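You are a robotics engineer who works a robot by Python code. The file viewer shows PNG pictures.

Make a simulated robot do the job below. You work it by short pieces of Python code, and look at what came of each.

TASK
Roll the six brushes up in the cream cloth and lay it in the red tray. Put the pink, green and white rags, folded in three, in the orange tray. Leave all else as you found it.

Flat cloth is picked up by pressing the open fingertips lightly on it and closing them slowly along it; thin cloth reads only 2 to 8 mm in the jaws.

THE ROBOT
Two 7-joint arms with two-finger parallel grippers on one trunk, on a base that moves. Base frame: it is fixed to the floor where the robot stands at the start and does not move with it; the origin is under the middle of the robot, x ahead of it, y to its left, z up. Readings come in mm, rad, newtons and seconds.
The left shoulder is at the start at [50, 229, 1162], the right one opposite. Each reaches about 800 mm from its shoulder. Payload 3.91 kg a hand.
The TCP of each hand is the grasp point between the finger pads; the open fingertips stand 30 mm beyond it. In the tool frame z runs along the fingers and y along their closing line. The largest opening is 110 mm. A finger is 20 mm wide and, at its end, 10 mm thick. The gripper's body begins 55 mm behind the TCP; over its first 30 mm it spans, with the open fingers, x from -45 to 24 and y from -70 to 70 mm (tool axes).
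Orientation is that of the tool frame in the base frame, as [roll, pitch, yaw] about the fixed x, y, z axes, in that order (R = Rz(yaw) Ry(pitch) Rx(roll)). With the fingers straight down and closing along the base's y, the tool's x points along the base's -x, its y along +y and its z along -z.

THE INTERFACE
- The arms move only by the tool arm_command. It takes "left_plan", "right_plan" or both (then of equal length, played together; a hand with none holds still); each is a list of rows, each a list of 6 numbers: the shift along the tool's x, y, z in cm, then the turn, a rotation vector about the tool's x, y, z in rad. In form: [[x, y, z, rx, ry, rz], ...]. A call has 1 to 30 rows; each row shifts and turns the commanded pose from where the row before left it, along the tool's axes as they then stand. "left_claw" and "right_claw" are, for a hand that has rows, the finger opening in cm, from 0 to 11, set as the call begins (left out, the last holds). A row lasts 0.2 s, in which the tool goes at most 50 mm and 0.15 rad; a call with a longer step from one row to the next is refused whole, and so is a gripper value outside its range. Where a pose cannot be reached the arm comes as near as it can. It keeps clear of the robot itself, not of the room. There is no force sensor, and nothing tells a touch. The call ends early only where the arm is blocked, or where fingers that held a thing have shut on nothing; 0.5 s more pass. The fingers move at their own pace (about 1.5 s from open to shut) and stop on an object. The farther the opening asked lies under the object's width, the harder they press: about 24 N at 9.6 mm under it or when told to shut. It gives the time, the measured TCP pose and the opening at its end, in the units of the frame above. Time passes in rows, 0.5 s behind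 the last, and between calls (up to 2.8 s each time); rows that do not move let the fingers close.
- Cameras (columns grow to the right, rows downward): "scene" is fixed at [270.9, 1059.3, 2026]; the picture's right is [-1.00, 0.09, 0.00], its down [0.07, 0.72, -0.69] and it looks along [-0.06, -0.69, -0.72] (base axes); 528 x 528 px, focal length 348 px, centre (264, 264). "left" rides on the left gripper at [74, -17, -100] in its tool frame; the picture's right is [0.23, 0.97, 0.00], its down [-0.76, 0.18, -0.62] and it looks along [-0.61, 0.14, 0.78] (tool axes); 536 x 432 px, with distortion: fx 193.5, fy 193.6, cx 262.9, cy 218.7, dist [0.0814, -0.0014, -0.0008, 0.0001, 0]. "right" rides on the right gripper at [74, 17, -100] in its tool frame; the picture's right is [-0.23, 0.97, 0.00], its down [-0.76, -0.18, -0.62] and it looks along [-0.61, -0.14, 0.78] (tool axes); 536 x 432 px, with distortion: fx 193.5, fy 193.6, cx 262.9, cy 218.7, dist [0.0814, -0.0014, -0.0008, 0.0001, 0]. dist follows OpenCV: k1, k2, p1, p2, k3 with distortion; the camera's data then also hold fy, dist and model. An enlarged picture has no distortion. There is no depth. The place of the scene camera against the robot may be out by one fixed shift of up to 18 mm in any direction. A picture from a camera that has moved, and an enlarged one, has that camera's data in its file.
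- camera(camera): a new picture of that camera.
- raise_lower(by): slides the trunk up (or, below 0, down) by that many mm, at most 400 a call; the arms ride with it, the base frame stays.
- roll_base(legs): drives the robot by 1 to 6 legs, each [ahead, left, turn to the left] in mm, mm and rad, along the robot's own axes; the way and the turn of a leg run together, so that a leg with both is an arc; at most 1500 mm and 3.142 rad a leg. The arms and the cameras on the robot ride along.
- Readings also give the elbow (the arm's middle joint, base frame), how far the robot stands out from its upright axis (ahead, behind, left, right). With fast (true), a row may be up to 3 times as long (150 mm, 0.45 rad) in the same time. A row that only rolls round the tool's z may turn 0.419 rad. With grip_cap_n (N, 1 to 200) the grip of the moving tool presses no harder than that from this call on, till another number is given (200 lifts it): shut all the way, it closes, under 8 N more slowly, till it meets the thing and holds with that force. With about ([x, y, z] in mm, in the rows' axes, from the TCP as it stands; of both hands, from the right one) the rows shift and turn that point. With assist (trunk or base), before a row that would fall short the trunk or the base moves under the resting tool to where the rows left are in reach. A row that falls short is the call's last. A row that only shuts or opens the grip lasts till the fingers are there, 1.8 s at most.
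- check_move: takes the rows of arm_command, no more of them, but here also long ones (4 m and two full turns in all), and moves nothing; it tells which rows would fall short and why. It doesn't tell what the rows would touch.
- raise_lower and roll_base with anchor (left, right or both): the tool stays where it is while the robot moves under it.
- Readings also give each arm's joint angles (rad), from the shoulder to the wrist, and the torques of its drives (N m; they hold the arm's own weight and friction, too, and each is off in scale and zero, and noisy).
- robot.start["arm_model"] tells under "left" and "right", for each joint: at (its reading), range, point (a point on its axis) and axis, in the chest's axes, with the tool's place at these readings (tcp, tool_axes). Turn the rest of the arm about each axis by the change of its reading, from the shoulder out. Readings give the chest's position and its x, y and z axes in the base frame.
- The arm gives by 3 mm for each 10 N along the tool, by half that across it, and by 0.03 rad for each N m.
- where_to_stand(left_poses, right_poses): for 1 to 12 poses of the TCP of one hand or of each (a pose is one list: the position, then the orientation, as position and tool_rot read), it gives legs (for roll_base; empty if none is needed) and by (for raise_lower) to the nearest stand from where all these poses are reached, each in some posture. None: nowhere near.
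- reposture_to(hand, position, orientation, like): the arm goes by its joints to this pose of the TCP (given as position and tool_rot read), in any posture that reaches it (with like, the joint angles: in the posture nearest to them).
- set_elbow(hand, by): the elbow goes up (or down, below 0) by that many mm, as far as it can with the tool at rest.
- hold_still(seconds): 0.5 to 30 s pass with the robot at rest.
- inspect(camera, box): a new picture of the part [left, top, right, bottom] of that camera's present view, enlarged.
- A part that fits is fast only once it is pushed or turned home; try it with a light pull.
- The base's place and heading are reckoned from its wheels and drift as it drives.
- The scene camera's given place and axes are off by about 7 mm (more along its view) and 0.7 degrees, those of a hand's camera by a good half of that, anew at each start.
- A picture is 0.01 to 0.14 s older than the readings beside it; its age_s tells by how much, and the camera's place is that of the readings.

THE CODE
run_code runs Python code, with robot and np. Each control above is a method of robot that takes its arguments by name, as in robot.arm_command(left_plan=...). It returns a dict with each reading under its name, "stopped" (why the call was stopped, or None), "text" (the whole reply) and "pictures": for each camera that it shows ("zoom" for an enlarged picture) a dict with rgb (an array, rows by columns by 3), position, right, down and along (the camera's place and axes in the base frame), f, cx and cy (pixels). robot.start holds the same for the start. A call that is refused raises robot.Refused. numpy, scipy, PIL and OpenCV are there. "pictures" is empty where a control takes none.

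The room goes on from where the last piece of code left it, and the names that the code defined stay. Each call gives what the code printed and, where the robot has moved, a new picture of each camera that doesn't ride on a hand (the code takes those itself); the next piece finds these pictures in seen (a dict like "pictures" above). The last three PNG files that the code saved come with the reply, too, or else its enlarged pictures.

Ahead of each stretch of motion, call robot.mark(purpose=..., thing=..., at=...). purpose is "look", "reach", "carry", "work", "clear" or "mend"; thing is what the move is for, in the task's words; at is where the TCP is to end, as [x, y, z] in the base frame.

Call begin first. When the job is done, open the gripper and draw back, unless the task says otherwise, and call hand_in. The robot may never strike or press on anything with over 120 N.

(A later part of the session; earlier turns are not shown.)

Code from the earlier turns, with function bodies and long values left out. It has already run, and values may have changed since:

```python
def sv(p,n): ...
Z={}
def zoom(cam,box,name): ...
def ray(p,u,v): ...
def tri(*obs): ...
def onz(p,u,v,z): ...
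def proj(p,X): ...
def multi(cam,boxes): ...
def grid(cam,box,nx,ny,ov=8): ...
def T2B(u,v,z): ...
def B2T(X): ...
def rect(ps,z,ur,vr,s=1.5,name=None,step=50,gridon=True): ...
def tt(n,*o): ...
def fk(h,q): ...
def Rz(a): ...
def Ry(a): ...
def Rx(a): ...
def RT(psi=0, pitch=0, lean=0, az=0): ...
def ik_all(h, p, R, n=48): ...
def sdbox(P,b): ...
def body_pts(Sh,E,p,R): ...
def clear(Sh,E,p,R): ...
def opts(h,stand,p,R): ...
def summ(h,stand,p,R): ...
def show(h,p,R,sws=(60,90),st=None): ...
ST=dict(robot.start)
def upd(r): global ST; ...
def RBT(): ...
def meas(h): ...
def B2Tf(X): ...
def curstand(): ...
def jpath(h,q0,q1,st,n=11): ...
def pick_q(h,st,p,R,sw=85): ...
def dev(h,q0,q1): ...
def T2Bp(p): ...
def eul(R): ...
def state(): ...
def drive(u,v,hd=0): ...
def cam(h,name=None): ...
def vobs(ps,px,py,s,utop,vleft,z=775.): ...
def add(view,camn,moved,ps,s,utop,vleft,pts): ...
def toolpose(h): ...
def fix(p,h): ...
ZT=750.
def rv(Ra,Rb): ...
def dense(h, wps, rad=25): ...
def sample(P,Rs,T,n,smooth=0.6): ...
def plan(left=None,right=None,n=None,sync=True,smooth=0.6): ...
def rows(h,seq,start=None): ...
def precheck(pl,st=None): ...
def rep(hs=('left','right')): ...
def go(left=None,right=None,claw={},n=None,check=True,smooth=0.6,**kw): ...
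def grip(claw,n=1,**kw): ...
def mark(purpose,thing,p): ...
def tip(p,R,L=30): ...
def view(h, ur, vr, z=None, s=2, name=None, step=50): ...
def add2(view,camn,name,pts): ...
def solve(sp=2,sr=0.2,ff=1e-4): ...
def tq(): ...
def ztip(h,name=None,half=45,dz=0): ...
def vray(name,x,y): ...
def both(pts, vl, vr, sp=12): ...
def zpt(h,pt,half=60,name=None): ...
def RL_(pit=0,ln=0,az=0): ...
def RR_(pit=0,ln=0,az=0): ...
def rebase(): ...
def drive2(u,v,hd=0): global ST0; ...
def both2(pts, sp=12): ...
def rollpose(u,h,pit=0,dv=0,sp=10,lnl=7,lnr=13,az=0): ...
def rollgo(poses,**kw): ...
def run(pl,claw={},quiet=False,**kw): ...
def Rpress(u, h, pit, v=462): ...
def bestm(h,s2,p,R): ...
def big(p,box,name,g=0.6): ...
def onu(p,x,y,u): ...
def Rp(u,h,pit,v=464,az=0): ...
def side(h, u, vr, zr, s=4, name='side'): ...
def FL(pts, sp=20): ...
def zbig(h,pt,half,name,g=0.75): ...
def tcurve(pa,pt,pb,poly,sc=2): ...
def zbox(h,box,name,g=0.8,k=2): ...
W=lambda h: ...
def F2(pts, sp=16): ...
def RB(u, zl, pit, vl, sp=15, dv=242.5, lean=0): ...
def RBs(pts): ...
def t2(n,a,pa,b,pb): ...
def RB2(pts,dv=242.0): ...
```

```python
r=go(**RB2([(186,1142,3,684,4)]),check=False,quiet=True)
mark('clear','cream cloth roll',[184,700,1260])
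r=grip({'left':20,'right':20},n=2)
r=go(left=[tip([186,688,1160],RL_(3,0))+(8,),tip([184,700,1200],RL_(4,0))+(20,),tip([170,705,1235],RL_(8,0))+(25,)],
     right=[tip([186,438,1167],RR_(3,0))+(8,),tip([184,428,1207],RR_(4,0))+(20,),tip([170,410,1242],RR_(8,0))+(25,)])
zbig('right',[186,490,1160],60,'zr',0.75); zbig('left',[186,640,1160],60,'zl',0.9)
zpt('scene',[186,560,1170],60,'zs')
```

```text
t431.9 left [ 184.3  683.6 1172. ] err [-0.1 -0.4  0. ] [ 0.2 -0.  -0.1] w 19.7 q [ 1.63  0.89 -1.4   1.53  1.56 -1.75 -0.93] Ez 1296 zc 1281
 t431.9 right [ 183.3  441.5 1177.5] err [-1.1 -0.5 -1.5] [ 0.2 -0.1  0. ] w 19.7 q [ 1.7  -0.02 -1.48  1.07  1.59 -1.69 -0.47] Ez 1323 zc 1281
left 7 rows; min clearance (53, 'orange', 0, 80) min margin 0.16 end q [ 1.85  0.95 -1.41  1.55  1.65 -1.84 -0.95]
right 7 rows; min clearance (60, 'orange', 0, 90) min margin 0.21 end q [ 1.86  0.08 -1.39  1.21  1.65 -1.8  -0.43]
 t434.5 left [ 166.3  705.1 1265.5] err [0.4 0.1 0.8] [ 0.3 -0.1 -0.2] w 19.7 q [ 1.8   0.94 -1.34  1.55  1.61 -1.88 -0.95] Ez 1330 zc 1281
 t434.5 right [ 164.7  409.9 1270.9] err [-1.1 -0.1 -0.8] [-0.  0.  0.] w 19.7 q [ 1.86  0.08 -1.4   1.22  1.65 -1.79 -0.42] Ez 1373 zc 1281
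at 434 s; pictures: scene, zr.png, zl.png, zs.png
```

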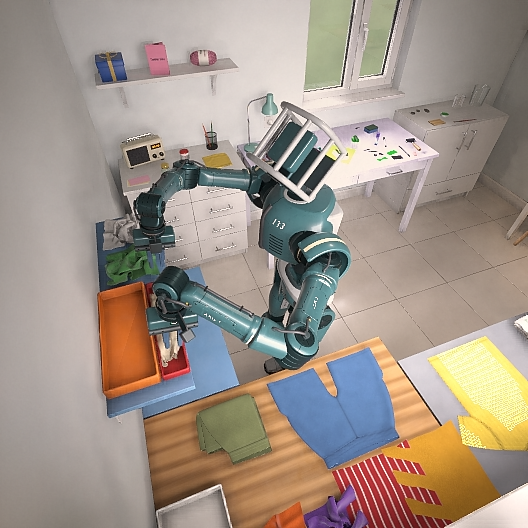

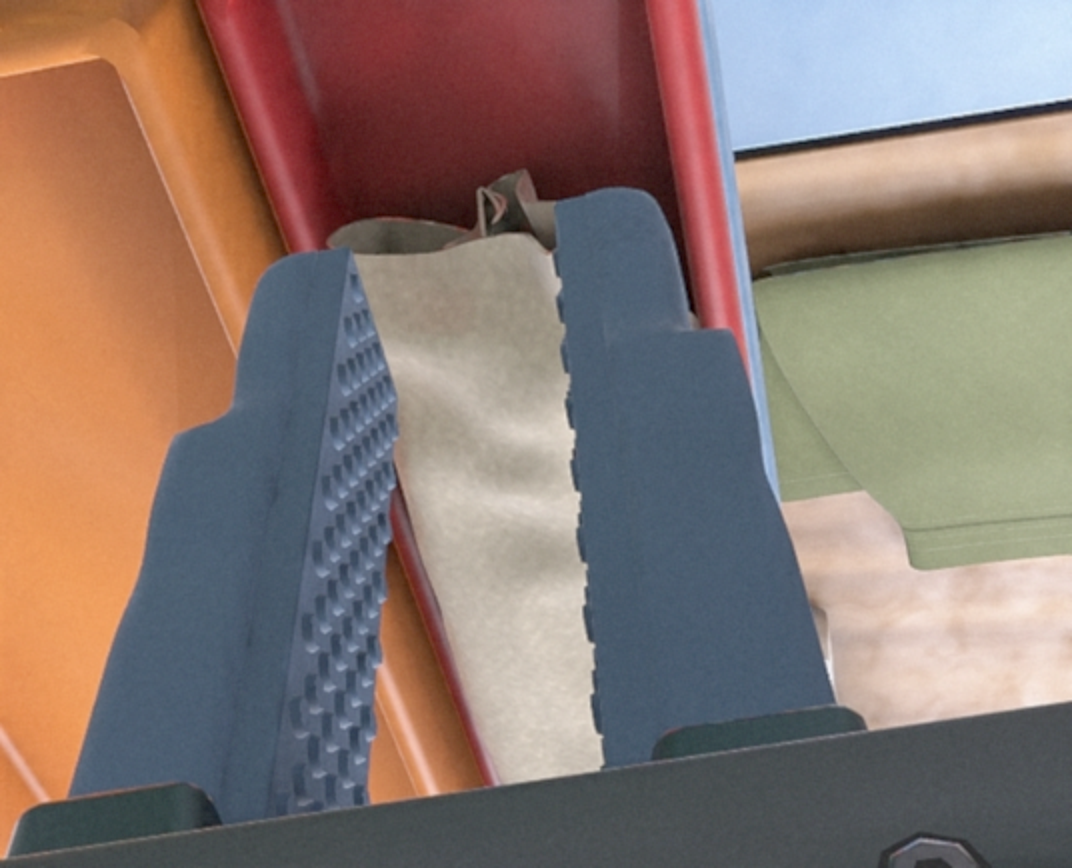

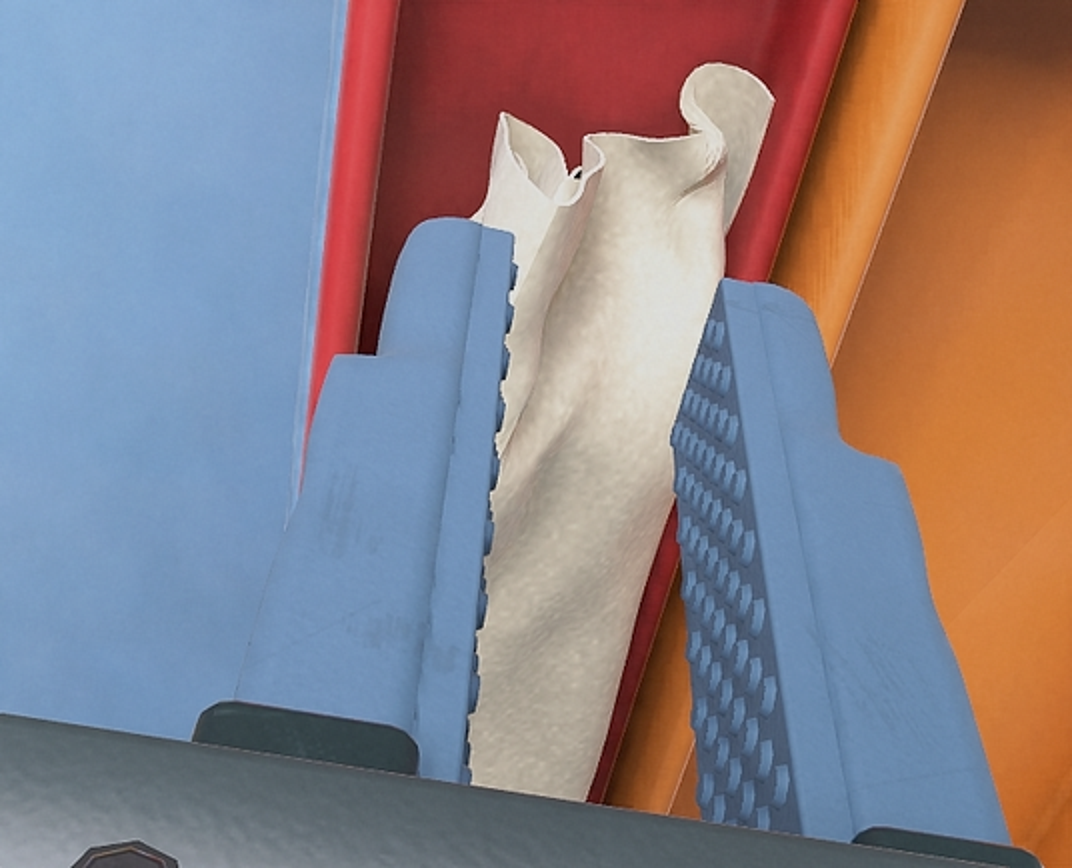

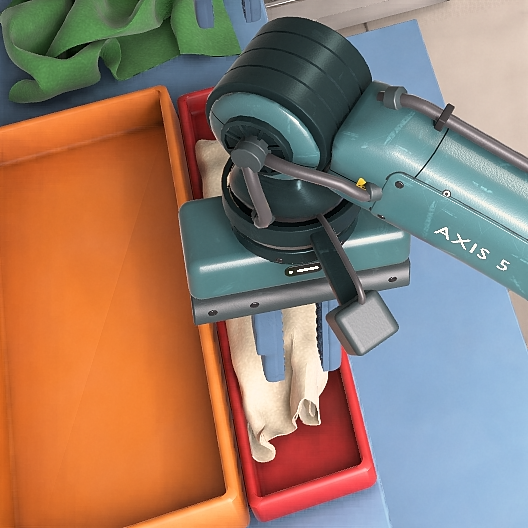

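```python
print({k:v for k,v in ST.items() if 'stand' in k or 'base' in k or 'out' in k})
for st in [(-334,388,0,1281),(-290,388,0,1281),(-290,300,0,1281)]:
  print(st)
  for (u,z) in [(345,1450),(345,1400),(245,1330),(345,1235),(245,1145)]:
    print((u,z),' | '.join(bestm('left',st,*tip([u,690,z],RT(0,pit)))+' '+bestm('right',st,*tip([u,440,z+7],RT(0,pit))) for pit in (15,30,45,60)))
```

```text
{'stands out': [550.0, 300.0, 530.0, 300.0], "left joints allow a turn about the tool's z of": [1.92, -3.84], "right joints allow a turn about the tool's z of": [3.491, -2.443]}
(-334, 388, 0, 1281)
(345, 1450)    --        --     |    --        --     | 0.68/100/ 55    --     | 0.83/ 85/ 78 0.21/105/ 78
(345, 1400)    --        --     | 0.28/ 25/ 30    --     | 0.76/ 95/ 55    --     | 0.91/ 85/ 78 0.31/105/ 78
(245, 1330) 0.42/110/105    --     | 0.61/100/130 0.34/105/130 | 0.72/ 90/155 0.45/105/155 | 0.59/ 65/140 0.50/105/147
(345, 1235)    --        --     | 0.73/ 95/ 30 0.07/100/ 30 | 0.92/ 90/ 55 0.34/ 95/ 55 | 0.89/ 70/ 28 0.43/ 95/ 35
(245, 1145) 0.65/100/ 43 0.36/ 95/ 49 | 0.79/ 95/ 30 0.46/ 95/ 36 | 0.59/ 60/ 18 0.51/ 90/ 21 |    --        --    
(-290, 388, 0, 1281)
(345, 1450)    --        --     | 0.44/115/ 30    --     | 0.63/ 95/ 55    --     | 0.76/ 85/ 78 0.34/110/ 78
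(345, 1400)    --        --     | 0.53/105/ 30    --     | 0.69/ 95/ 55 0.25/105/ 55 | 0.85/ 85/ 78 0.40/105/ 78
(245, 1330) 0.41/110/105 0.28/115/105 | 0.54/ 95/130 0.42/110/130 | 0.64/ 90/155 0.49/115/155 | 0.43/ 60/140 0.52/120/147
(345, 1235)    --        --     | 0.71/ 95/ 30 0.31/100/ 30 | 0.88/ 90/ 55 0.43/100/ 55 | 0.69/ 55/ 28 0.48/ 95/ 35
(245, 1145) 0.64/100/ 43 0.44/ 95/ 49 | 0.61/ 85/ 30 0.50/100/ 36 | 0.41/ 50/ 18 0.51/105/ 21 |    --        --    
(-290, 300, 0, 1281)
(345, 1450)    --        --     |    --        --     | 0.63/ 85/ 55    --     | 0.82/ 75/ 78    --    
(345, 1400)    --        --     | 0.50/100/ 30    --     | 0.70/ 85/ 55    --     | 0.87/ 75/ 78 0.05/110/ 78
(245, 1330) 0.36/100/105    --     | 0.53/ 90/130 0.09/115/130 | 0.68/ 80/155 0.20/115/155 | 0.55/ 55/140 0.24/115/147
(345, 1235)    --        --     | 0.72/ 95/ 30    --     | 0.92/ 85/ 55 0.10/100/ 55 | 0.80/ 55/ 28 0.18/ 95/ 35
(245, 1145) 0.62/ 95/ 43 0.12/ 95/ 49 | 0.72/ 85/ 30 0.21/ 95/ 36 | 0.53/ 50/ 18 0.24/ 95/ 21 |    --        --
at 434 s; pictures: none, as the robot has not moved
```

```python
view('scene',(130,390),(-130,420),z=1150,s=2,name='vs')
cam('right','cr')
```

```text
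at 434 s; pictures: vs.png, cr.png
```

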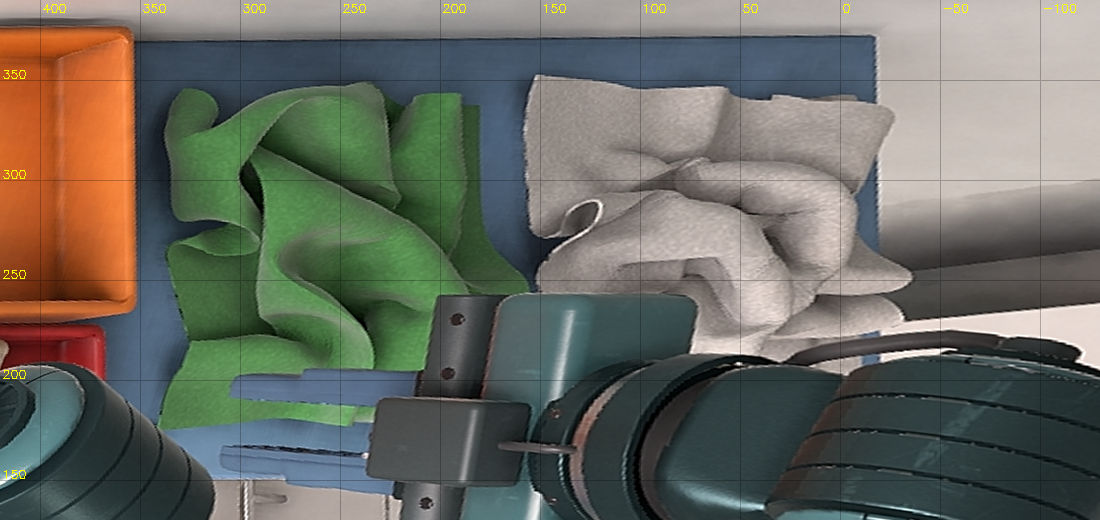

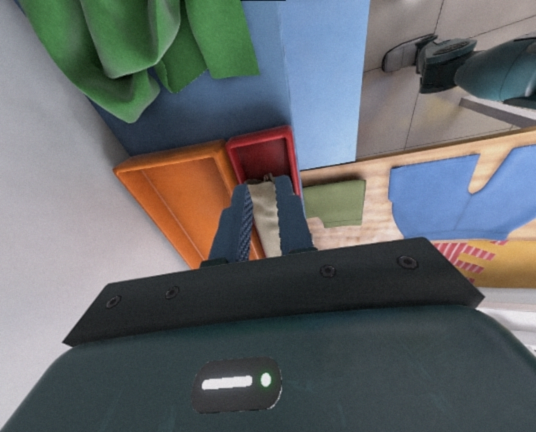

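```python
view('right',(-700,200),(-50,800),z=60,s=1,name='vr')
view('left',(-700,200),(-50,800),z=60,s=1,name='vl')
zpt('scene',[-150,350,100],90,'zs')
```

```text
at 434 s; pictures: vr.png, vl.png, zs.png
```

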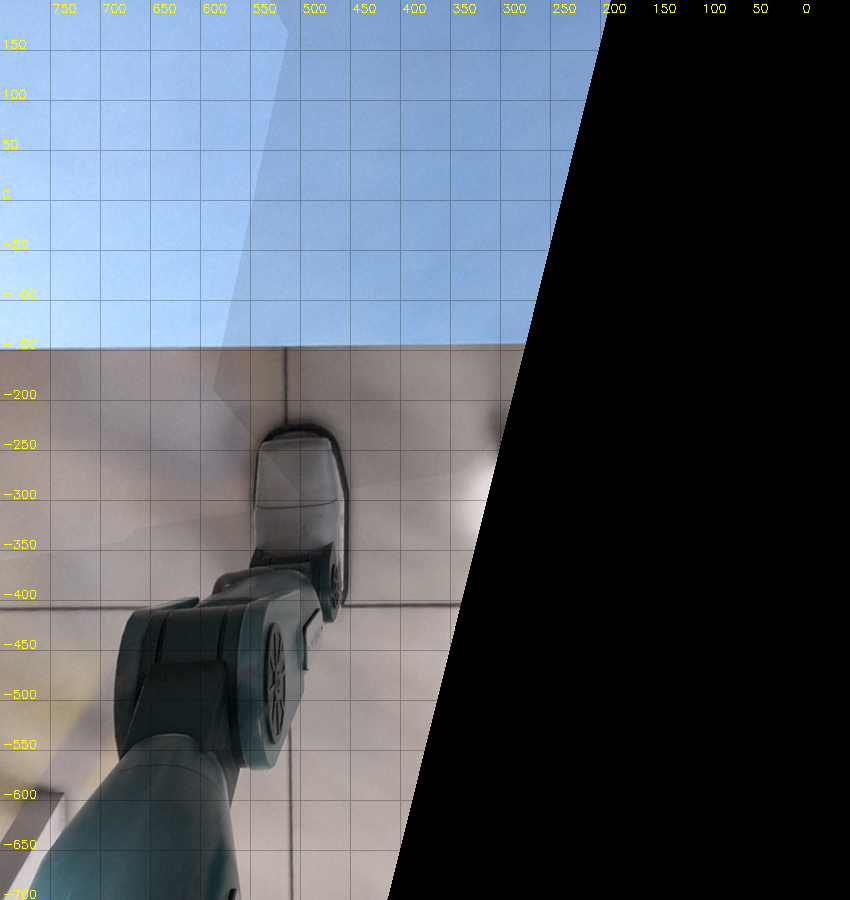

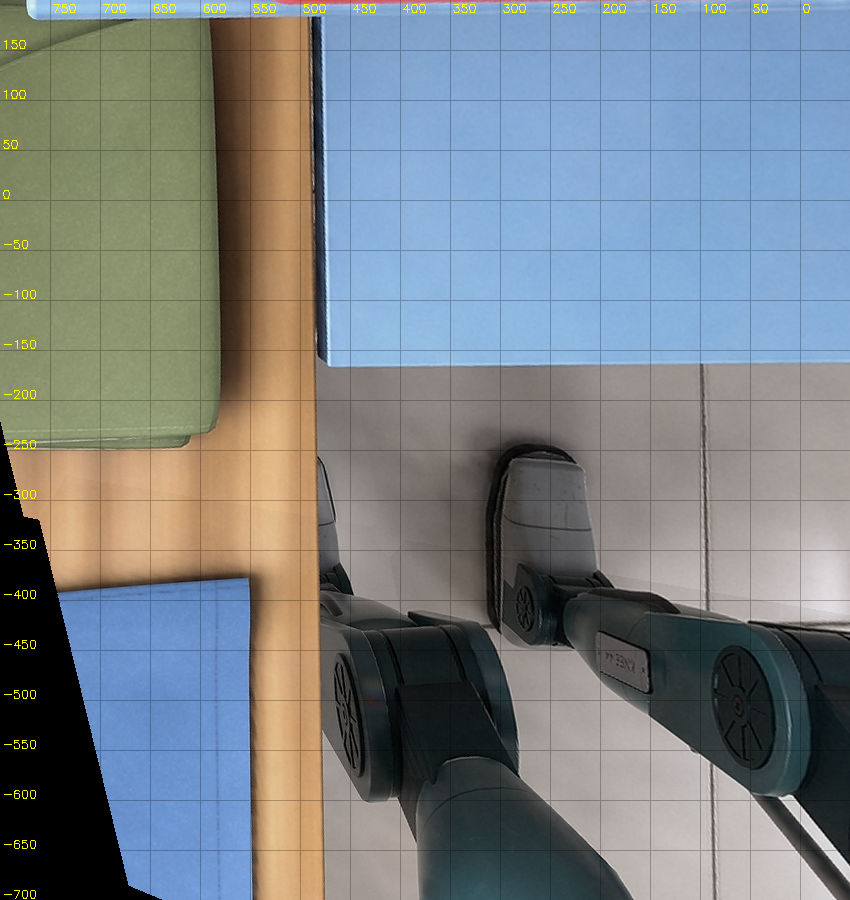

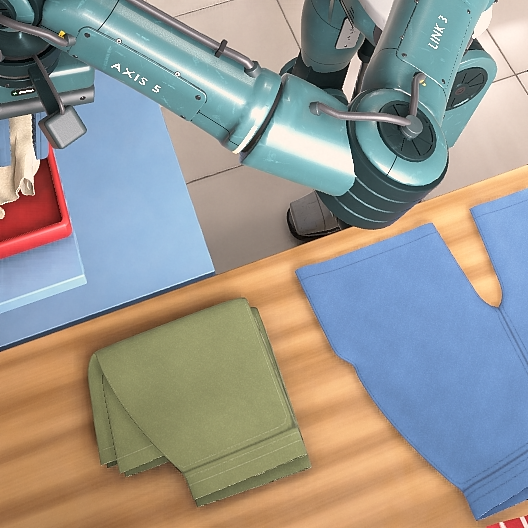

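```python
for u0 in (-320,-285,-250):
  st=(u0,170,0,1281);print(st)
  for (u,z,vl,vr) in [(212,752,200,42),(120,800,230,20),(80,860,250,20),(70,1000,260,30),(70,1150,270,40),(80,1300,280,50),(120,1430,290,60)]:
    print('  ',(u,z),' | '.join(bestm('left',st,*tip([u,vl,z],RT(0,pit)))+' '+bestm('right',st,*tip([u,vr,z+7],RT(0,pit))) for pit in (0,15,30,45)))
  st=(u0,410,0,1281);print(st)
  for (u,z) in [(120,1450),(340,1440),(340,1400),(245,1320),(340,1235),(245,1145)]:
    print('  ',(u,z),' | '.join(bestm('left',st,*tip([u,690,z],RT(0,pit)))+' '+bestm('right',st,*tip([u,445,z+7],RT(0,pit))) for pit in (10,20,30,45)))
```

```text
(-320, 170, 0, 1281)
   (212, 752) 0.26/ 80/ 24 0.62/ 85/ 19 | 0.49/ 75/ 56 0.77/ 80/ 53 | 0.57/ 70/ 47 0.84/ 80/ 54 | 0.58/ 65/ 11 0.86/ 75/ 18
   (120, 800) 0.72/ 80/ 32 0.83/ 90/ 25 | 0.79/ 80/ 66 0.80/ 80/ 61 | 0.79/ 80/ 95 0.69/ 25/102 | 0.79/ 45/ 62 0.68/ 25/ 69
   (80, 860) 0.74/ 90/ 10    --     | 0.62/ 80/ 67 0.52/ 65/ 65 | 0.52/ 60/124 0.41/ 25/122 | 0.50/ 25/132 0.39/ 25/139
   (70, 1000) 0.55/ 95/ 24 0.48/ 90/ 26 | 0.35/ 80/ 53 0.28/ 75/ 52 | 0.20/ 70/ 77 0.12/ 50/ 76 | 0.13/ 25/102 0.03/ 25/101
   (70, 1150) 0.56/110/ 88 0.53/110/100 | 0.35/ 95/104 0.31/ 90/117 | 0.16/ 85/121 0.12/ 80/132 |    --        --    
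   (80, 1300) 0.44/125/221 0.42/125/234 | 0.47/115/233 0.46/115/259 | 0.42/110/235 0.42/110/256 | 0.22/100/229 0.22/100/248
   (120, 1430) 0.16/145/194 0.13/145/194 | 0.30/125/230 0.29/130/230 | 0.37/115/255 0.34/115/255 | 0.40/110/280 0.41/115/280
(-320, 410, 0, 1281)
   (120, 1450) 0.17/120/222 0.15/155/222 | 0.20/105/238 0.31/145/238 | 0.28/ 95/255 0.37/135/255 | 0.42/ 90/280 0.41/130/280
   (340, 1440)    --        --     |    --        --     |    --        --     | 0.67/ 95/ 60    --    
   (340, 1400)    --        --     |    --        --     | 0.54/110/ 35    --     | 0.73/ 95/ 60 0.23/105/ 60
   (245, 1320) 0.39/115/ 97 0.16/105/ 97 | 0.49/105/113 0.34/110/113 | 0.61/100/130 0.44/110/130 | 0.69/ 90/155 0.53/110/155
   (340, 1235)    --        --     | 0.62/105/ 18    --     | 0.73/100/ 35 0.29/100/ 35 | 0.88/ 90/ 60 0.44/ 95/ 60
   (245, 1145) 0.60/105/ 43 0.40/ 95/ 50 | 0.69/100/ 43 0.48/ 95/ 49 | 0.72/ 90/ 30 0.53/ 95/ 36 | 0.51/ 60/ 18 0.56/100/ 21
(-285, 170, 0, 1281)
   (212, 752) 0.44/ 75/ 23 0.73/ 85/ 14 | 0.57/ 75/ 49 0.84/ 80/ 49 | 0.62/ 70/ 47 0.90/ 80/ 54 | 0.63/ 65/ 11 0.91/ 75/ 18
   (120, 800) 0.77/ 85/ 23 0.83/ 90/ 22 | 0.77/ 80/ 65 0.69/ 70/ 61 | 0.72/ 80/ 88 0.59/ 25/102 | 0.74/ 30/ 62 0.60/ 25/ 69
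   (80, 860) 0.68/ 90/ 10    --     | 0.51/ 70/ 67 0.41/ 55/ 65 | 0.43/ 25/124 0.32/ 25/122 | 0.43/ 25/132 0.32/ 25/139
   (70, 1000) 0.42/ 85/ 24 0.35/ 80/ 26 | 0.24/ 75/ 53 0.16/ 65/ 52 | 0.10/ 65/ 77 0.01/ 40/ 76 | 0.05/ 25/102    --    
   (70, 1150) 0.43/100/ 88 0.40/100/100 | 0.23/ 90/104 0.20/ 85/117 | 0.05/ 80/ 88 0.01/ 75/132 |    --        --    
   (80, 1300) 0.41/120/221 0.39/120/234 | 0.45/115/233 0.44/115/259 | 0.33/110/235 0.33/105/256 | 0.14/100/229 0.14/100/248
   (120, 1430) 0.17/140/194 0.15/145/194 | 0.27/125/230 0.27/125/230 | 0.33/115/255 0.31/120/255 | 0.38/115/280 0.37/115/280
(-285, 410, 0, 1281)
   (120, 1450) 0.11/110/222 0.19/155/222 | 0.19/105/238 0.28/140/238 | 0.29/100/255 0.34/135/255 | 0.45/ 90/280 0.35/130/280
   (340, 1440)    --        --     |    --        --     | 0.47/110/ 35    --     | 0.64/ 95/ 60 0.26/110/ 60
   (340, 1400)    --        --     | 0.36/120/ 18    --     | 0.52/105/ 35    --     | 0.69/ 95/ 60 0.35/105/ 60
   (245, 1320) 0.37/110/ 97 0.30/120/ 97 | 0.50/105/113 0.41/120/113 | 0.55/100/130 0.49/115/130 | 0.59/ 85/155 0.55/120/155
   (340, 1235)    --        --     | 0.62/105/ 18 0.26/100/ 18 | 0.70/100/ 35 0.39/100/ 35 | 0.83/ 90/ 60 0.50/100/ 60
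   (245, 1145) 0.57/100/ 43 0.47/100/ 50 | 0.65/ 95/ 43 0.53/100/ 49 | 0.57/ 85/ 30 0.55/105/ 36 | 0.38/ 50/ 18 0.56/105/ 21
(-250, 170, 0, 1281)
   (212, 752) 0.53/ 75/ 15 0.81/ 80/ 14 | 0.63/ 70/ 48 0.91/ 80/ 42 | 0.67/ 65/ 47 0.94/ 70/ 54 | 0.67/ 60/ 11 0.94/ 65/ 18
   (120, 800) 0.78/ 85/ 13 0.74/ 85/ 22 | 0.72/ 80/ 48 0.58/ 55/ 61 | 0.65/ 75/ 68 0.51/ 25/102 | 0.68/ 25/ 62 0.53/ 25/ 69
   (80, 860) 0.56/ 80/ 10    --     | 0.42/ 65/ 67 0.31/ 35/ 65 | 0.35/ 25/124 0.24/ 25/122 | 0.38/ 25/132 0.26/ 25/139
   (70, 1000) 0.30/ 80/ 24 0.23/ 75/ 26 | 0.13/ 70/ 46 0.04/ 60/ 52 | 0.01/ 60/ 75    --     |    --        --    
   (70, 1150) 0.31/ 90/ 88 0.28/ 90/100 | 0.13/ 85/ 97 0.09/ 80/117 |    --        --     |    --        --    
   (80, 1300) 0.41/120/221 0.40/120/234 | 0.43/115/233 0.42/115/259 | 0.25/105/235 0.25/105/256 | 0.07/100/207 0.07/100/242
   (120, 1430) 0.17/135/194 0.17/140/194 | 0.23/120/230 0.24/125/230 | 0.28/115/255 0.29/120/255 | 0.31/115/280 0.33/120/280
(-250, 410, 0, 1281)
   (120, 1450) 0.11/110/222 0.21/150/222 | 0.23/105/238 0.27/140/238 | 0.32/100/255 0.30/135/255 | 0.45/ 90/280 0.34/135/280
   (340, 1440)    --        --     | 0.30/120/ 18    --     | 0.49/110/ 35    --     | 0.57/ 90/ 60 0.36/110/ 60
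   (340, 1400)    --        --     | 0.39/115/ 18    --     | 0.53/105/ 35 0.23/110/ 35 | 0.62/ 90/ 60 0.42/110/ 60
   (245, 1320) 0.39/110/ 97 0.37/130/ 97 | 0.44/105/113 0.46/125/113 | 0.52/ 95/130 0.52/120/130 | 0.47/ 80/155 0.56/125/155
   (340, 1235)    --        --     | 0.59/105/ 18 0.38/100/ 18 | 0.68/ 95/ 35 0.46/100/ 35 | 0.68/ 85/ 60 0.54/100/ 60
   (245, 1145) 0.58/100/ 43 0.52/105/ 50 | 0.58/ 95/ 43 0.55/105/ 49 | 0.43/ 75/ 30 0.56/110/ 36 | 0.25/ 45/ 18 0.55/110/ 21
at 434 s; pictures: none, as the robot has not moved
```

```python
mark('reach','pink rag',[80,215,900])
r=go(left=[tip([90,665,1235],RT(-55,10)),tip([62,570,1150],RT(-15,14)),tip([66,490,1000],RT(0,15)),tip([85,455,865],RT(0,16))],
     right=[tip([90,385,1242],RT(55,10)),tip([62,330,1157],RT(15,14)),tip([66,290,1007],RT(0,15)),tip([85,275,872],RT(0,16))],claw={'left':38,'right':38})
if not r['stopped']:
    t0=ST['clock'];drive2(-320,150,0);print(ST['clock']-t0)
cam('left','cl');cam('right','cr')
zpt('scene',[186,560,1170],50,'zs')
```

```text
left 17 rows; min clearance (52, 'red', 11, 80) min margin 0.16 end q [ 1.06  0.49 -1.66  1.84  0.76 -1.36  1.48]
right 17 rows; min clearance (53, 'shelf', 12, 90) min margin 0.19 end q [ 1.19  0.61 -1.79  1.91  0.82 -1.25  1.49]
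 t438.5 left [ 75.3 455.6 893.8] err [-1.5  0.6 -0. ] [ 0.3  0.2 -0.1] w 37.7 q [ 1.19  0.47 -1.81  1.84  0.83 -1.28  1.56] Ez 1169 zc 1281
 t438.5 right [ 75.9 275.1 899.8] err [-0.8  0.1 -1. ] [-0.  -0.1  0.2] w 37.7 q [ 1.28  0.58 -1.91  1.91  0.85 -1.18  1.55] Ez 1198 zc 1281
stand [-322.2  148.6    0.2 1280.6] None
 t441.3 left [ 86.2 219.6 894. ] err [-1.6  0.8  0.2] [ 0.3  0.2 -0.2] w 37.7 q [ 1.19  0.47 -1.81  1.84  0.83 -1.28  1.56] Ez 1169 zc 1281
 t441.3 right [ 88.6  38.9 900. ] err [-0.9  0.  -0.8] [-0.  -0.1  0.2] w 37.7 q [ 1.28  0.58 -1.91  1.91  0.85 -1.18  1.55] Ez 1198 zc 1281
2.8000000000000114
at 441 s; pictures: scene, cl.png, cr.png, zs.png
```

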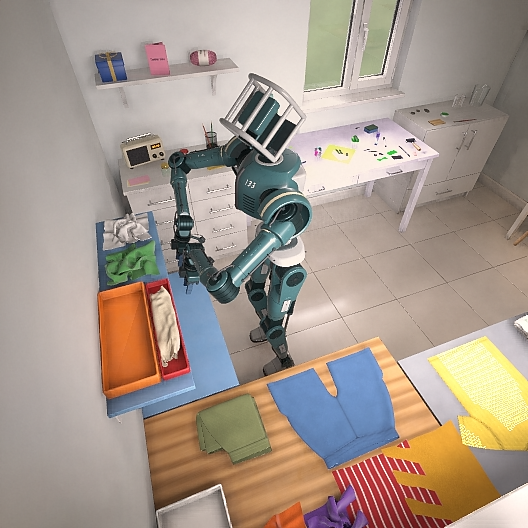

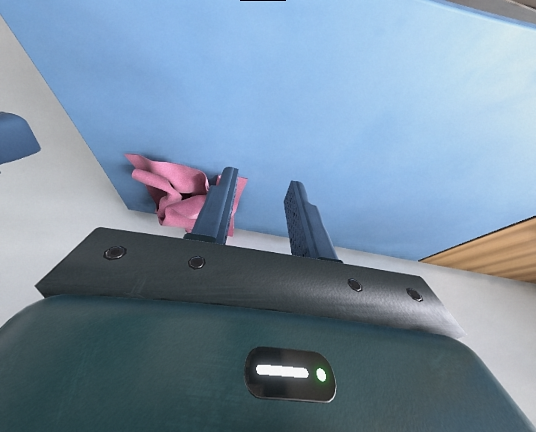

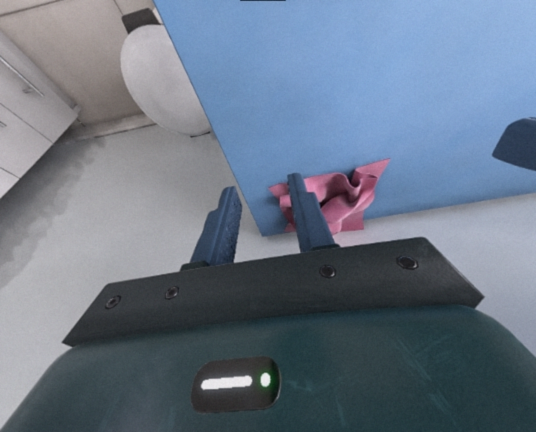

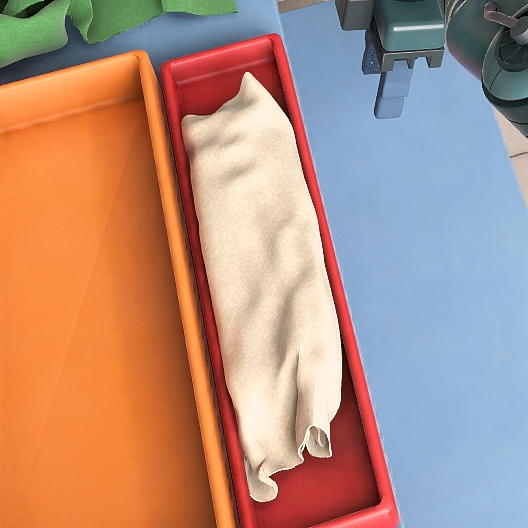

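```python
Z['pl1']=zbig('left',[260,125,765],58,'pl1',0.9)
Z['pr1']=zbig('right',[260,115,770],58,'pr1',0.8)
```

```text
at 441 s; pictures: pl1.png, pr1.png
```

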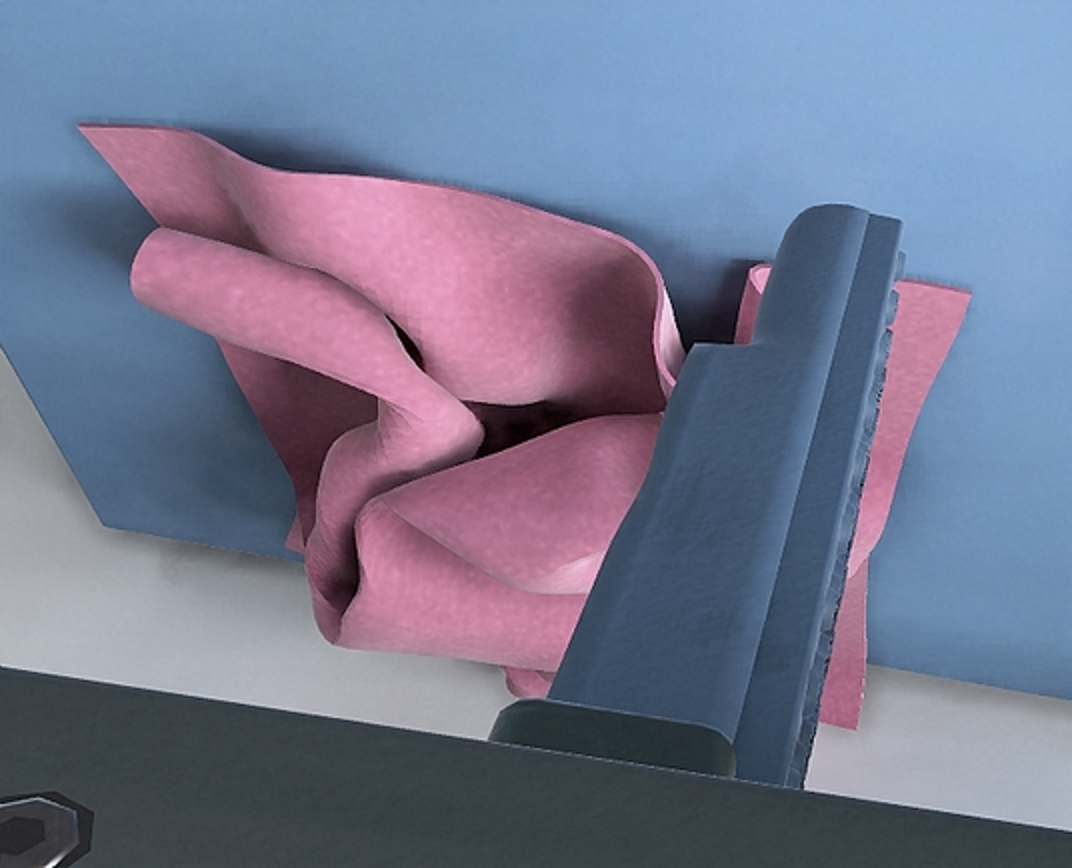

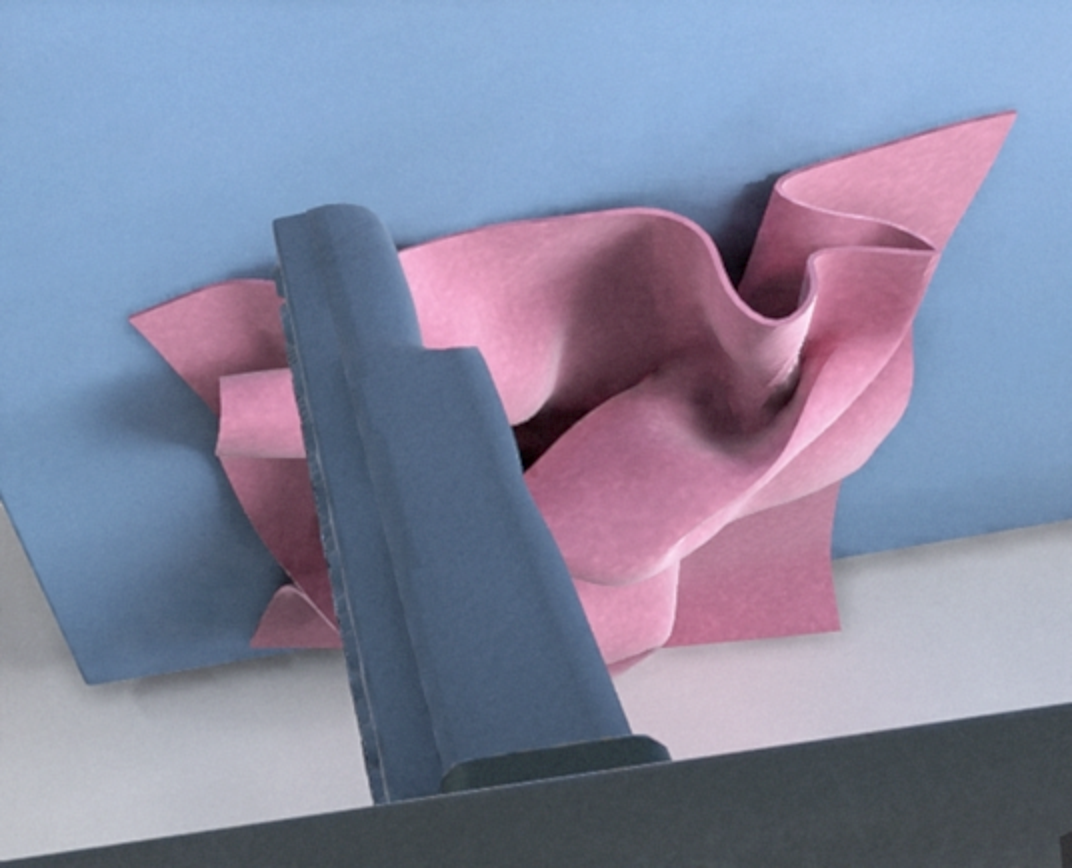

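```python
def oz(n,pts,z): 
    for x,y in pts: print(n,(x,y),B2T(onz(Z[n],x/2,y/2,z)))
print(ZT)
t2('Lcorner','pl1',(972,293),'pr1',(1017,112)); t2('Rcorner','pl1',(78,126),'pr1',(130,318))
t2('farL','pl1',(858,730),'pr1',(841,630)); t2('farR','pl1',(286,548),'pr1',(250,647))
t2('fold near L','pl1',(752,266),'pr1',(778,184))
t2('loop R','pl1',(133,275),'pr1',(218,440))
oz('pl1',[(972,293),(900,278),(752,266),(920,410),(873,550),(78,126),(190,130)],753)
oz('pr1',[(130,318),(230,281),(215,412),(1017,112)],761)
view('left',(180,380),(10,240),z=753,s=4,name='vl'); view('right',(180,380),(0,230),z=761,s=4,name='vr')
```

```text
750.0
Lcorner [625.3 134.4 733.9] T [221.4 216.3 733.9] [1.8, 1.8]
Rcorner [688.7 -46.9 726.9] T [236.8  24.8 726.9] [3.7, 3.7]
farL [803.1 176.1 748.4] T [404.  211.5 748.4] [2.8, 2.8]
farR [836.5   2.1 727. ] T [392.1  34.7 727. ] [4.8, 4.8]
fold near L [641.7  89.2 736.1] T [225.8 168.4 736.1] [2.5, 2.5]
loop R [700.6 -27.2 752.7] T [253.3  40.9 752.7] [5.4, 5.4]
pl1 (972, 293) [200.3 215.1 753. ]
pl1 (900, 278) [200.4 200.4 753. ]
pl1 (752, 266) [205.5 171.  753. ]
pl1 (920, 410) [238.6 209.7 753. ]
pl1 (873, 550) [294.8 205.3 753. ]
pl1 (78, 126) [205.5  45.6 753. ]
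pl1 (190, 130) [200.7  66.6 753. ]
pr1 (130, 318) [207.3  28.6 761. ]
pr1 (230, 281) [202.3  50.2 761. ]
pr1 (215, 412) [241.8  41.6 761. ]
pr1 (1017, 112) [197.7 199.  761. ]
at 441 s; pictures: vl.png, vr.png
```

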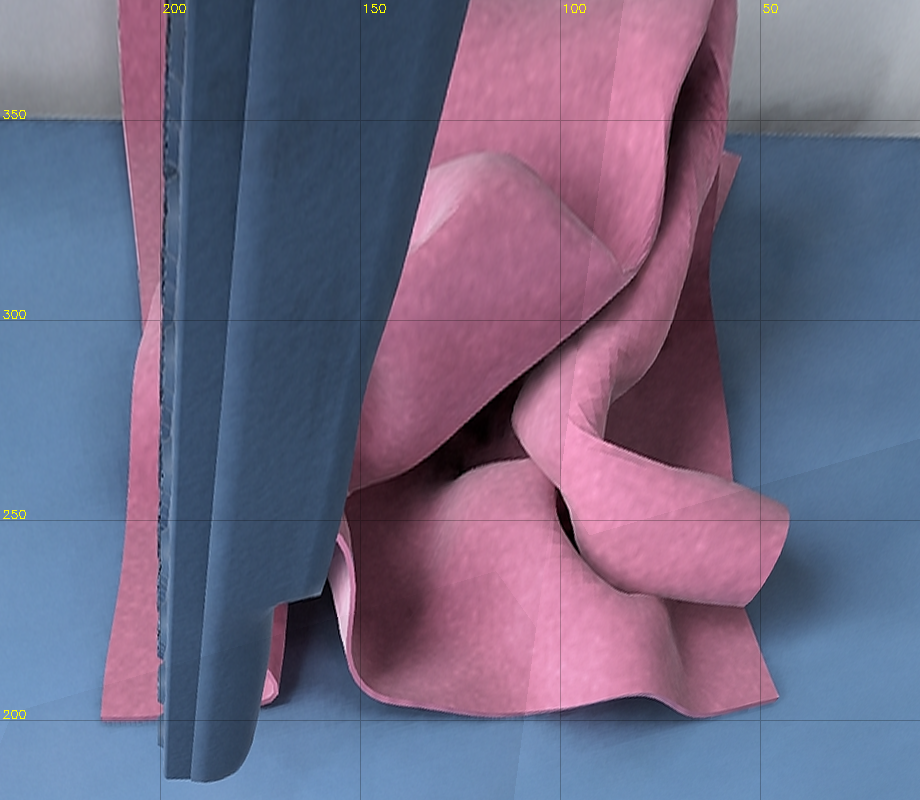

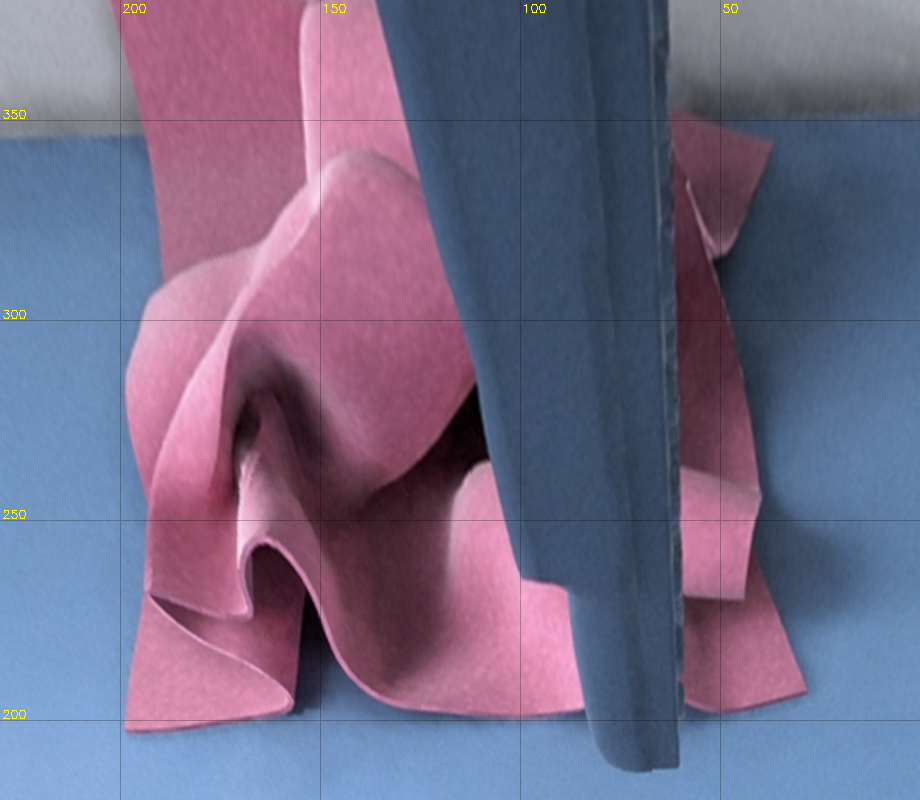

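```python
mark('reach','pink rag',[172,205,815])
r=go(left=[tip([130,212,815],RT(0,13)),tip([172,206,783],RT(0,9))+(25,)],right=[tip([130,38,822],RT(0,13)),tip([176,38,790],RT(0,9))+(25,)])
Z['pl2']=zbig('left',[215,195,765],50,'pl2',0.9)
Z['pr2']=zbig('right',[220,45,770],50,'pr2',0.8)
```

```text
left 4 rows; min clearance (29, 'shelf', 3, 90) min margin 0.64 end q [ 1.1   0.24 -1.79  1.2   1.06 -1.05  1.16]
right 4 rows; min clearance (21, 'shelf', 3, 95) min margin 0.69 end q [ 1.14  0.39 -1.82  1.3   1.1  -1.01  1.13]
 t442.7 left [164.3 206.3 812.9] err [-3.   0.3  0.3] [0.5 0.1 0.1] w 37.7 q [ 1.08  0.25 -1.76  1.21  1.04 -1.07  1.17] Ez 1134 zc 1281
 t442.7 right [170.2  37.3 819.1] err [-1.1 -0.7 -0.5] [ 0.2 -0.1  0.1] w 37.7 q [ 1.18  0.38 -1.89  1.31  1.13 -0.97  1.15] Ez 1162 zc 1281
at 443 s; pictures: scene, pl2.png, pr2.png
```

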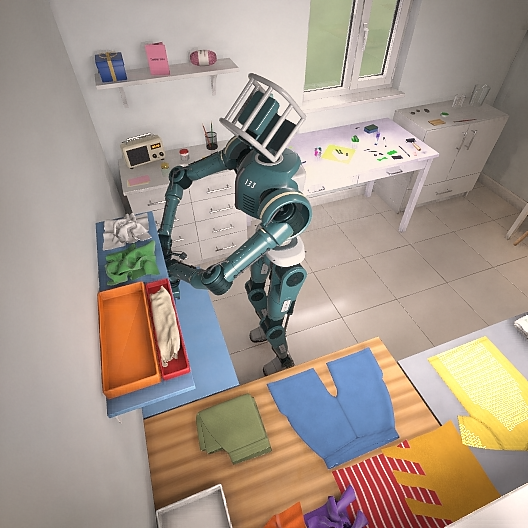

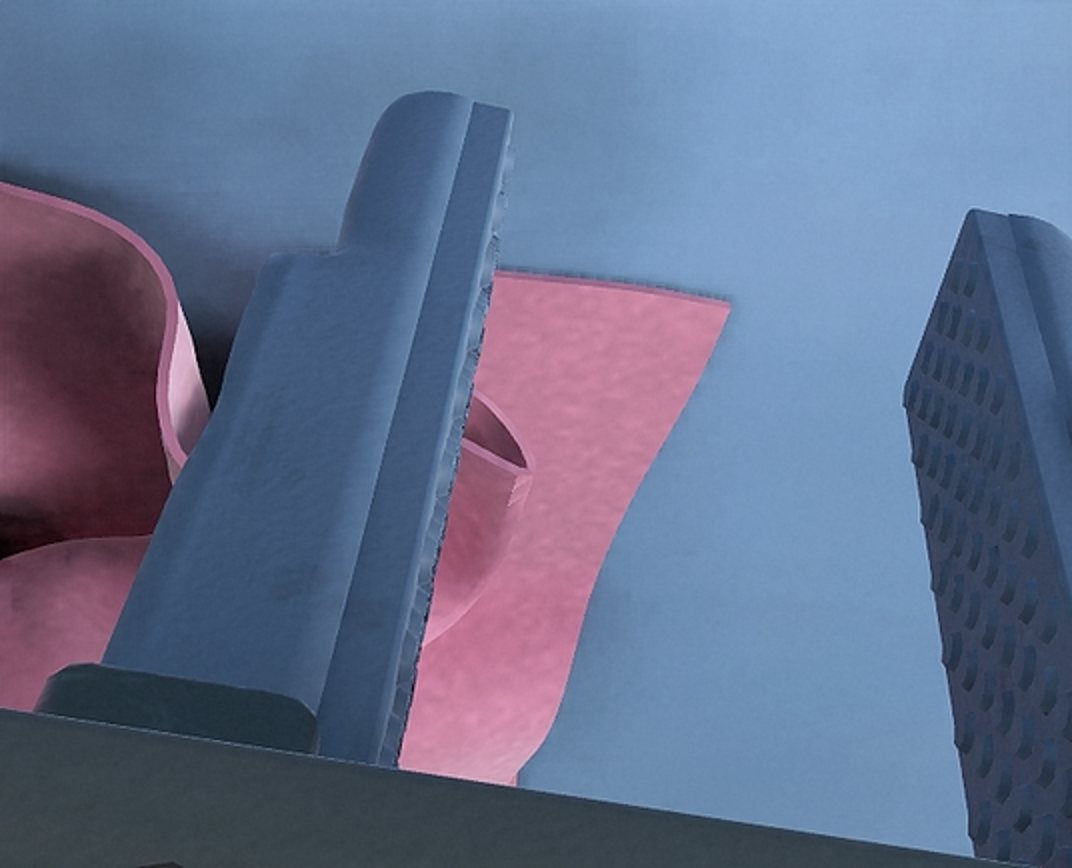

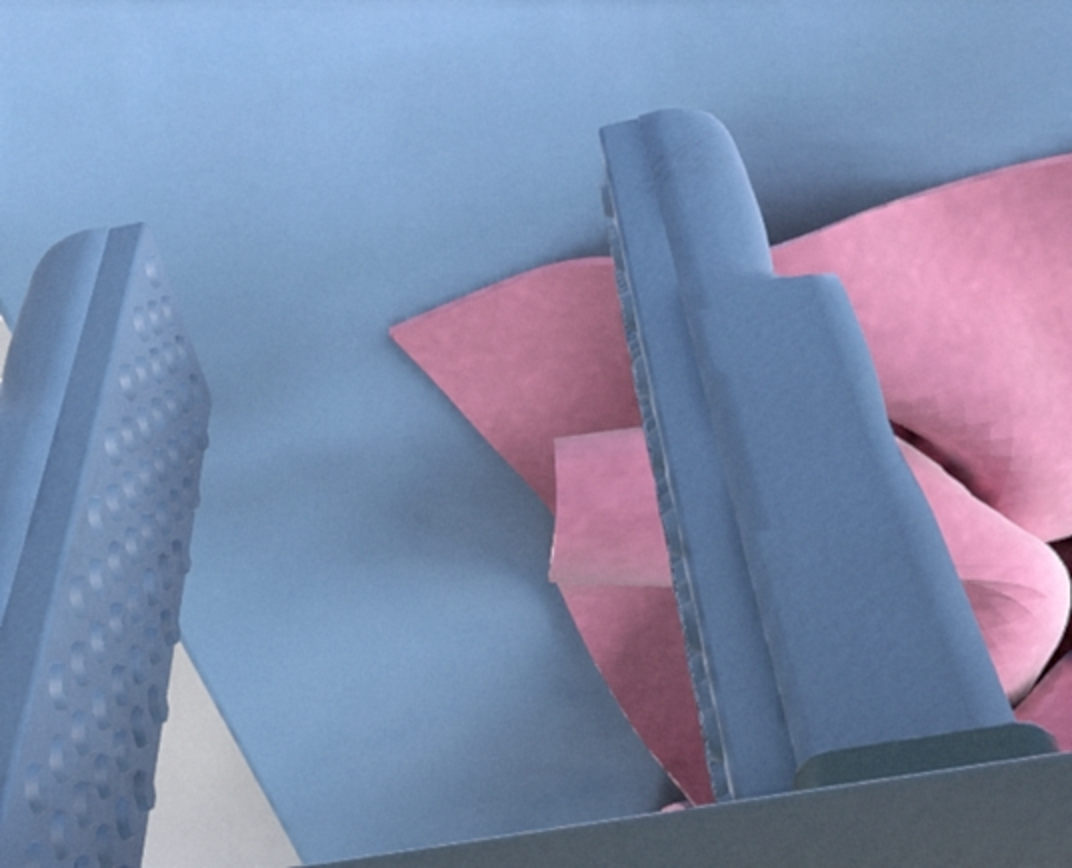

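```python
t2('Lcorner','pl1',(972,293),'pl2',(732,302))
t2('Rcorner','pr1',(130,318),'pr2',(389,330))
t2('Rloop near','pr1',(220,378),'pr2',(555,439)); t2('Rloop far','pr1',(217,453),'pr2',(550,579))
oz('pl2',[(732,302),(500,272),(610,550)],753); oz('pr2',[(389,330),(560,261),(553,508)],761)
for z in (770,780,790): oz('pl2',[(533,470)],z); oz('pr1',[(936,249)],z+8)
def realclear():
    s=curstand();C=np.array([s[0],s[1],s[3]])
    for h,sg in(('left',1),('right',-1)):
        p,R=meas(h);print(h,clear(C+Rz(s[2])@[50,229*sg,0],B2Tf(ST[h+'_elbow']),p,R),B2Tf(ST[h+'_elbow']).round())
realclear()
st=curstand()
for pit in (0,5,10,15): print(pit,bestm('left',st,*tip([208,205,750],RT(0,pit))),bestm('right',st,*tip([211,40,758],RT(0,pit))))
```

```text
Lcorner [607.7 128.5 750.1] T [202.9 215.  750.1] [0.3, 0.3]
Rcorner [665.8 -49.5 754.3] T [213.9  28.1 754.3] [0.4, 0.4]
Rloop near [676.  -29.4 762.5] T [228.9  45.  762.5] [0.6, 0.6]
Rloop far [729.3 -21.9 739.9] T [282.4  38.7 739.9] [0.2, 0.2]
pl2 (732, 302) [200.3 214.4 753. ]
pl2 (500, 272) [202.5 188.2 753. ]
pl2 (610, 550) [245.9 208.6 753. ]
pr2 (389, 330) [207.8  29.6 761. ]
pr2 (560, 261) [202.6  50.2 761. ]
pr2 (553, 508) [242.7  43.3 761. ]
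pl2 (533, 470) [215.3 195.5 770. ]
pr1 (936, 249) [212.1 181.9 778. ]
pl2 (533, 470) [204.8 194.9 780. ]
pr1 (936, 249) [200.8 175.5 788. ]
pl2 (533, 470) [194.3 194.4 790. ]
pr1 (936, 249) [189.5 169.  798. ]
left (np.float64(31.39385779492848), 'shelf') [  -5.  435. 1134.]
right (np.float64(18.590855005423364), 'shelf') [  -2. -178. 1162.]
0 0.38/ 80/ 28 0.56/ 85/ 20
5 0.46/ 80/ 36 0.63/ 80/ 33
10 0.52/ 80/ 46 0.68/ 80/ 42
15 0.57/ 75/ 61 0.72/ 80/ 53
at 443 s; pictures: none, as the robot has not moved
```

```python
st=curstand()
for zc in (1281,1230,1180):
  s2=(st[0],st[1],st[2],zc)
  for h,pp,R in (('left',[207,201,749.5],RT(0,2)),('right',[209,44,757],RT(14,2))):
    o=opts(h,s2,*tip(pp,R));q=np.array(ST[h+'_joint angles'])
    o=[x for x in o if x[1][5]<0 and x[0]>40 and x[0]%10==0]
    print(zc,h,[(x[0],round(x[2][2]),round(x[3],2),round(x[4])) for x in o])
for h in ('left','right'):
    o=opts(h,st,*meas(h));q=np.array(ST[h+'_joint angles']);x=min(o,key=lambda x:np.sum((x[1]-q)**2));print(h,x[0],x[2].round(),x[4])
```

```text
1281 left [(np.float64(50.0), 1081, np.float64(0.37), 50), (np.float64(60.0), 1090, np.float64(0.39), 45), (np.float64(70.0), 1101, np.float64(0.4), 39), (np.float64(80.0), 1111, np.float64(0.41), 32), (np.float64(90.0), 1122, np.float64(0.4), 26), (np.float64(100.0), 1134, np.float64(0.39), 19), (np.float64(110.0), 1144, np.float64(0.36), 14), (np.float64(120.0), 1154, np.float64(0.31), 8), (np.float64(130.0), 1164, np.float64(0.15), 4)]
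1281 right [(np.float64(50.0), 1070, np.float64(0.53), 50), (np.float64(60.0), 1083, np.float64(0.56), 44), (np.float64(70.0), 1096, np.float64(0.58), 38), (np.float64(80.0), 1111, np.float64(0.58), 29), (np.float64(90.0), 1126, np.float64(0.58), 20), (np.float64(100.0), 1141, np.float64(0.57), 11), (np.float64(110.0), 1156, np.float64(0.52), 3), (np.float64(120.0), 1170, np.float64(0.35), -4), (np.float64(130.0), 1182, np.float64(0.18), -10), (np.float64(140.0), 1193, np.float64(0.02), -15)]
1230 left [(np.float64(50.0), 1032, np.float64(0.47), 67), (np.float64(60.0), 1047, np.float64(0.5), 61), (np.float64(70.0), 1063, np.float64(0.52), 52), (np.float64(80.0), 1080, np.float64(0.52), 42), (np.float64(90.0), 1097, np.float64(0.52), 33), (np.float64(100.0), 1115, np.float64(0.5), 23), (np.float64(110.0), 1132, np.float64(0.47), 14), (np.float64(120.0), 1148, np.float64(0.34), 6), (np.float64(130.0), 1162, np.float64(0.18), -1), (np.float64(140.0), 1175, np.float64(0.03), -6)]
1230 right [(np.float64(50.0), 1025, np.float64(0.58), 66), (np.float64(60.0), 1042, np.float64(0.64), 58), (np.float64(70.0), 1061, np.float64(0.67), 51), (np.float64(80.0), 1080, np.float64(0.68), 40), (np.float64(90.0), 1101, np.float64(0.68), 28), (np.float64(100.0), 1121, np.float64(0.66), 17), (np.float64(110.0), 1141, np.float64(0.53), 6), (np.float64(120.0), 1160, np.float64(0.36), -3), (np.float64(130.0), 1177, np.float64(0.2), -12), (np.float64(140.0), 1191, np.float64(0.04), -18)]
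1180 left [(np.float64(50.0), 991, np.float64(0.49), 81), (np.float64(60.0), 1009, np.float64(0.55), 74), (np.float64(70.0), 1029, np.float64(0.58), 66), (np.float64(80.0), 1051, np.float64(0.59), 54), (np.float64(90.0), 1073, np.float64(0.59), 42), (np.float64(100.0), 1095, np.float64(0.57), 29), (np.float64(110.0), 1116, np.float64(0.53), 16), (np.float64(120.0), 1136, np.float64(0.37), 6), (np.float64(130.0), 1154, np.float64(0.21), -1), (np.float64(140.0), 1170, np.float64(0.06), -6)]
1180 right [(np.float64(50.0), 986, np.float64(0.45), 73), (np.float64(60.0), 1006, np.float64(0.52), 71), (np.float64(70.0), 1028, np.float64(0.6), 62), (np.float64(80.0), 1052, np.float64(0.69), 51), (np.float64(90.0), 1076, np.float64(0.74), 38), (np.float64(100.0), 1101, np.float64(0.71), 25), (np.float64(110.0), 1124, np.float64(0.54), 12), (np.float64(120.0), 1147, np.float64(0.37), 1), (np.float64(130.0), 1167, np.float64(0.21), -8), (np.float64(140.0), 1184, np.float64(0.05), -16)]
left 90.0 [  -3.  434. 1138.] 30.07971453883188
right 100.0 [   0. -177. 1165.] 17.305751849478597
at 443 s; pictures: none, as the robot has not moved
```

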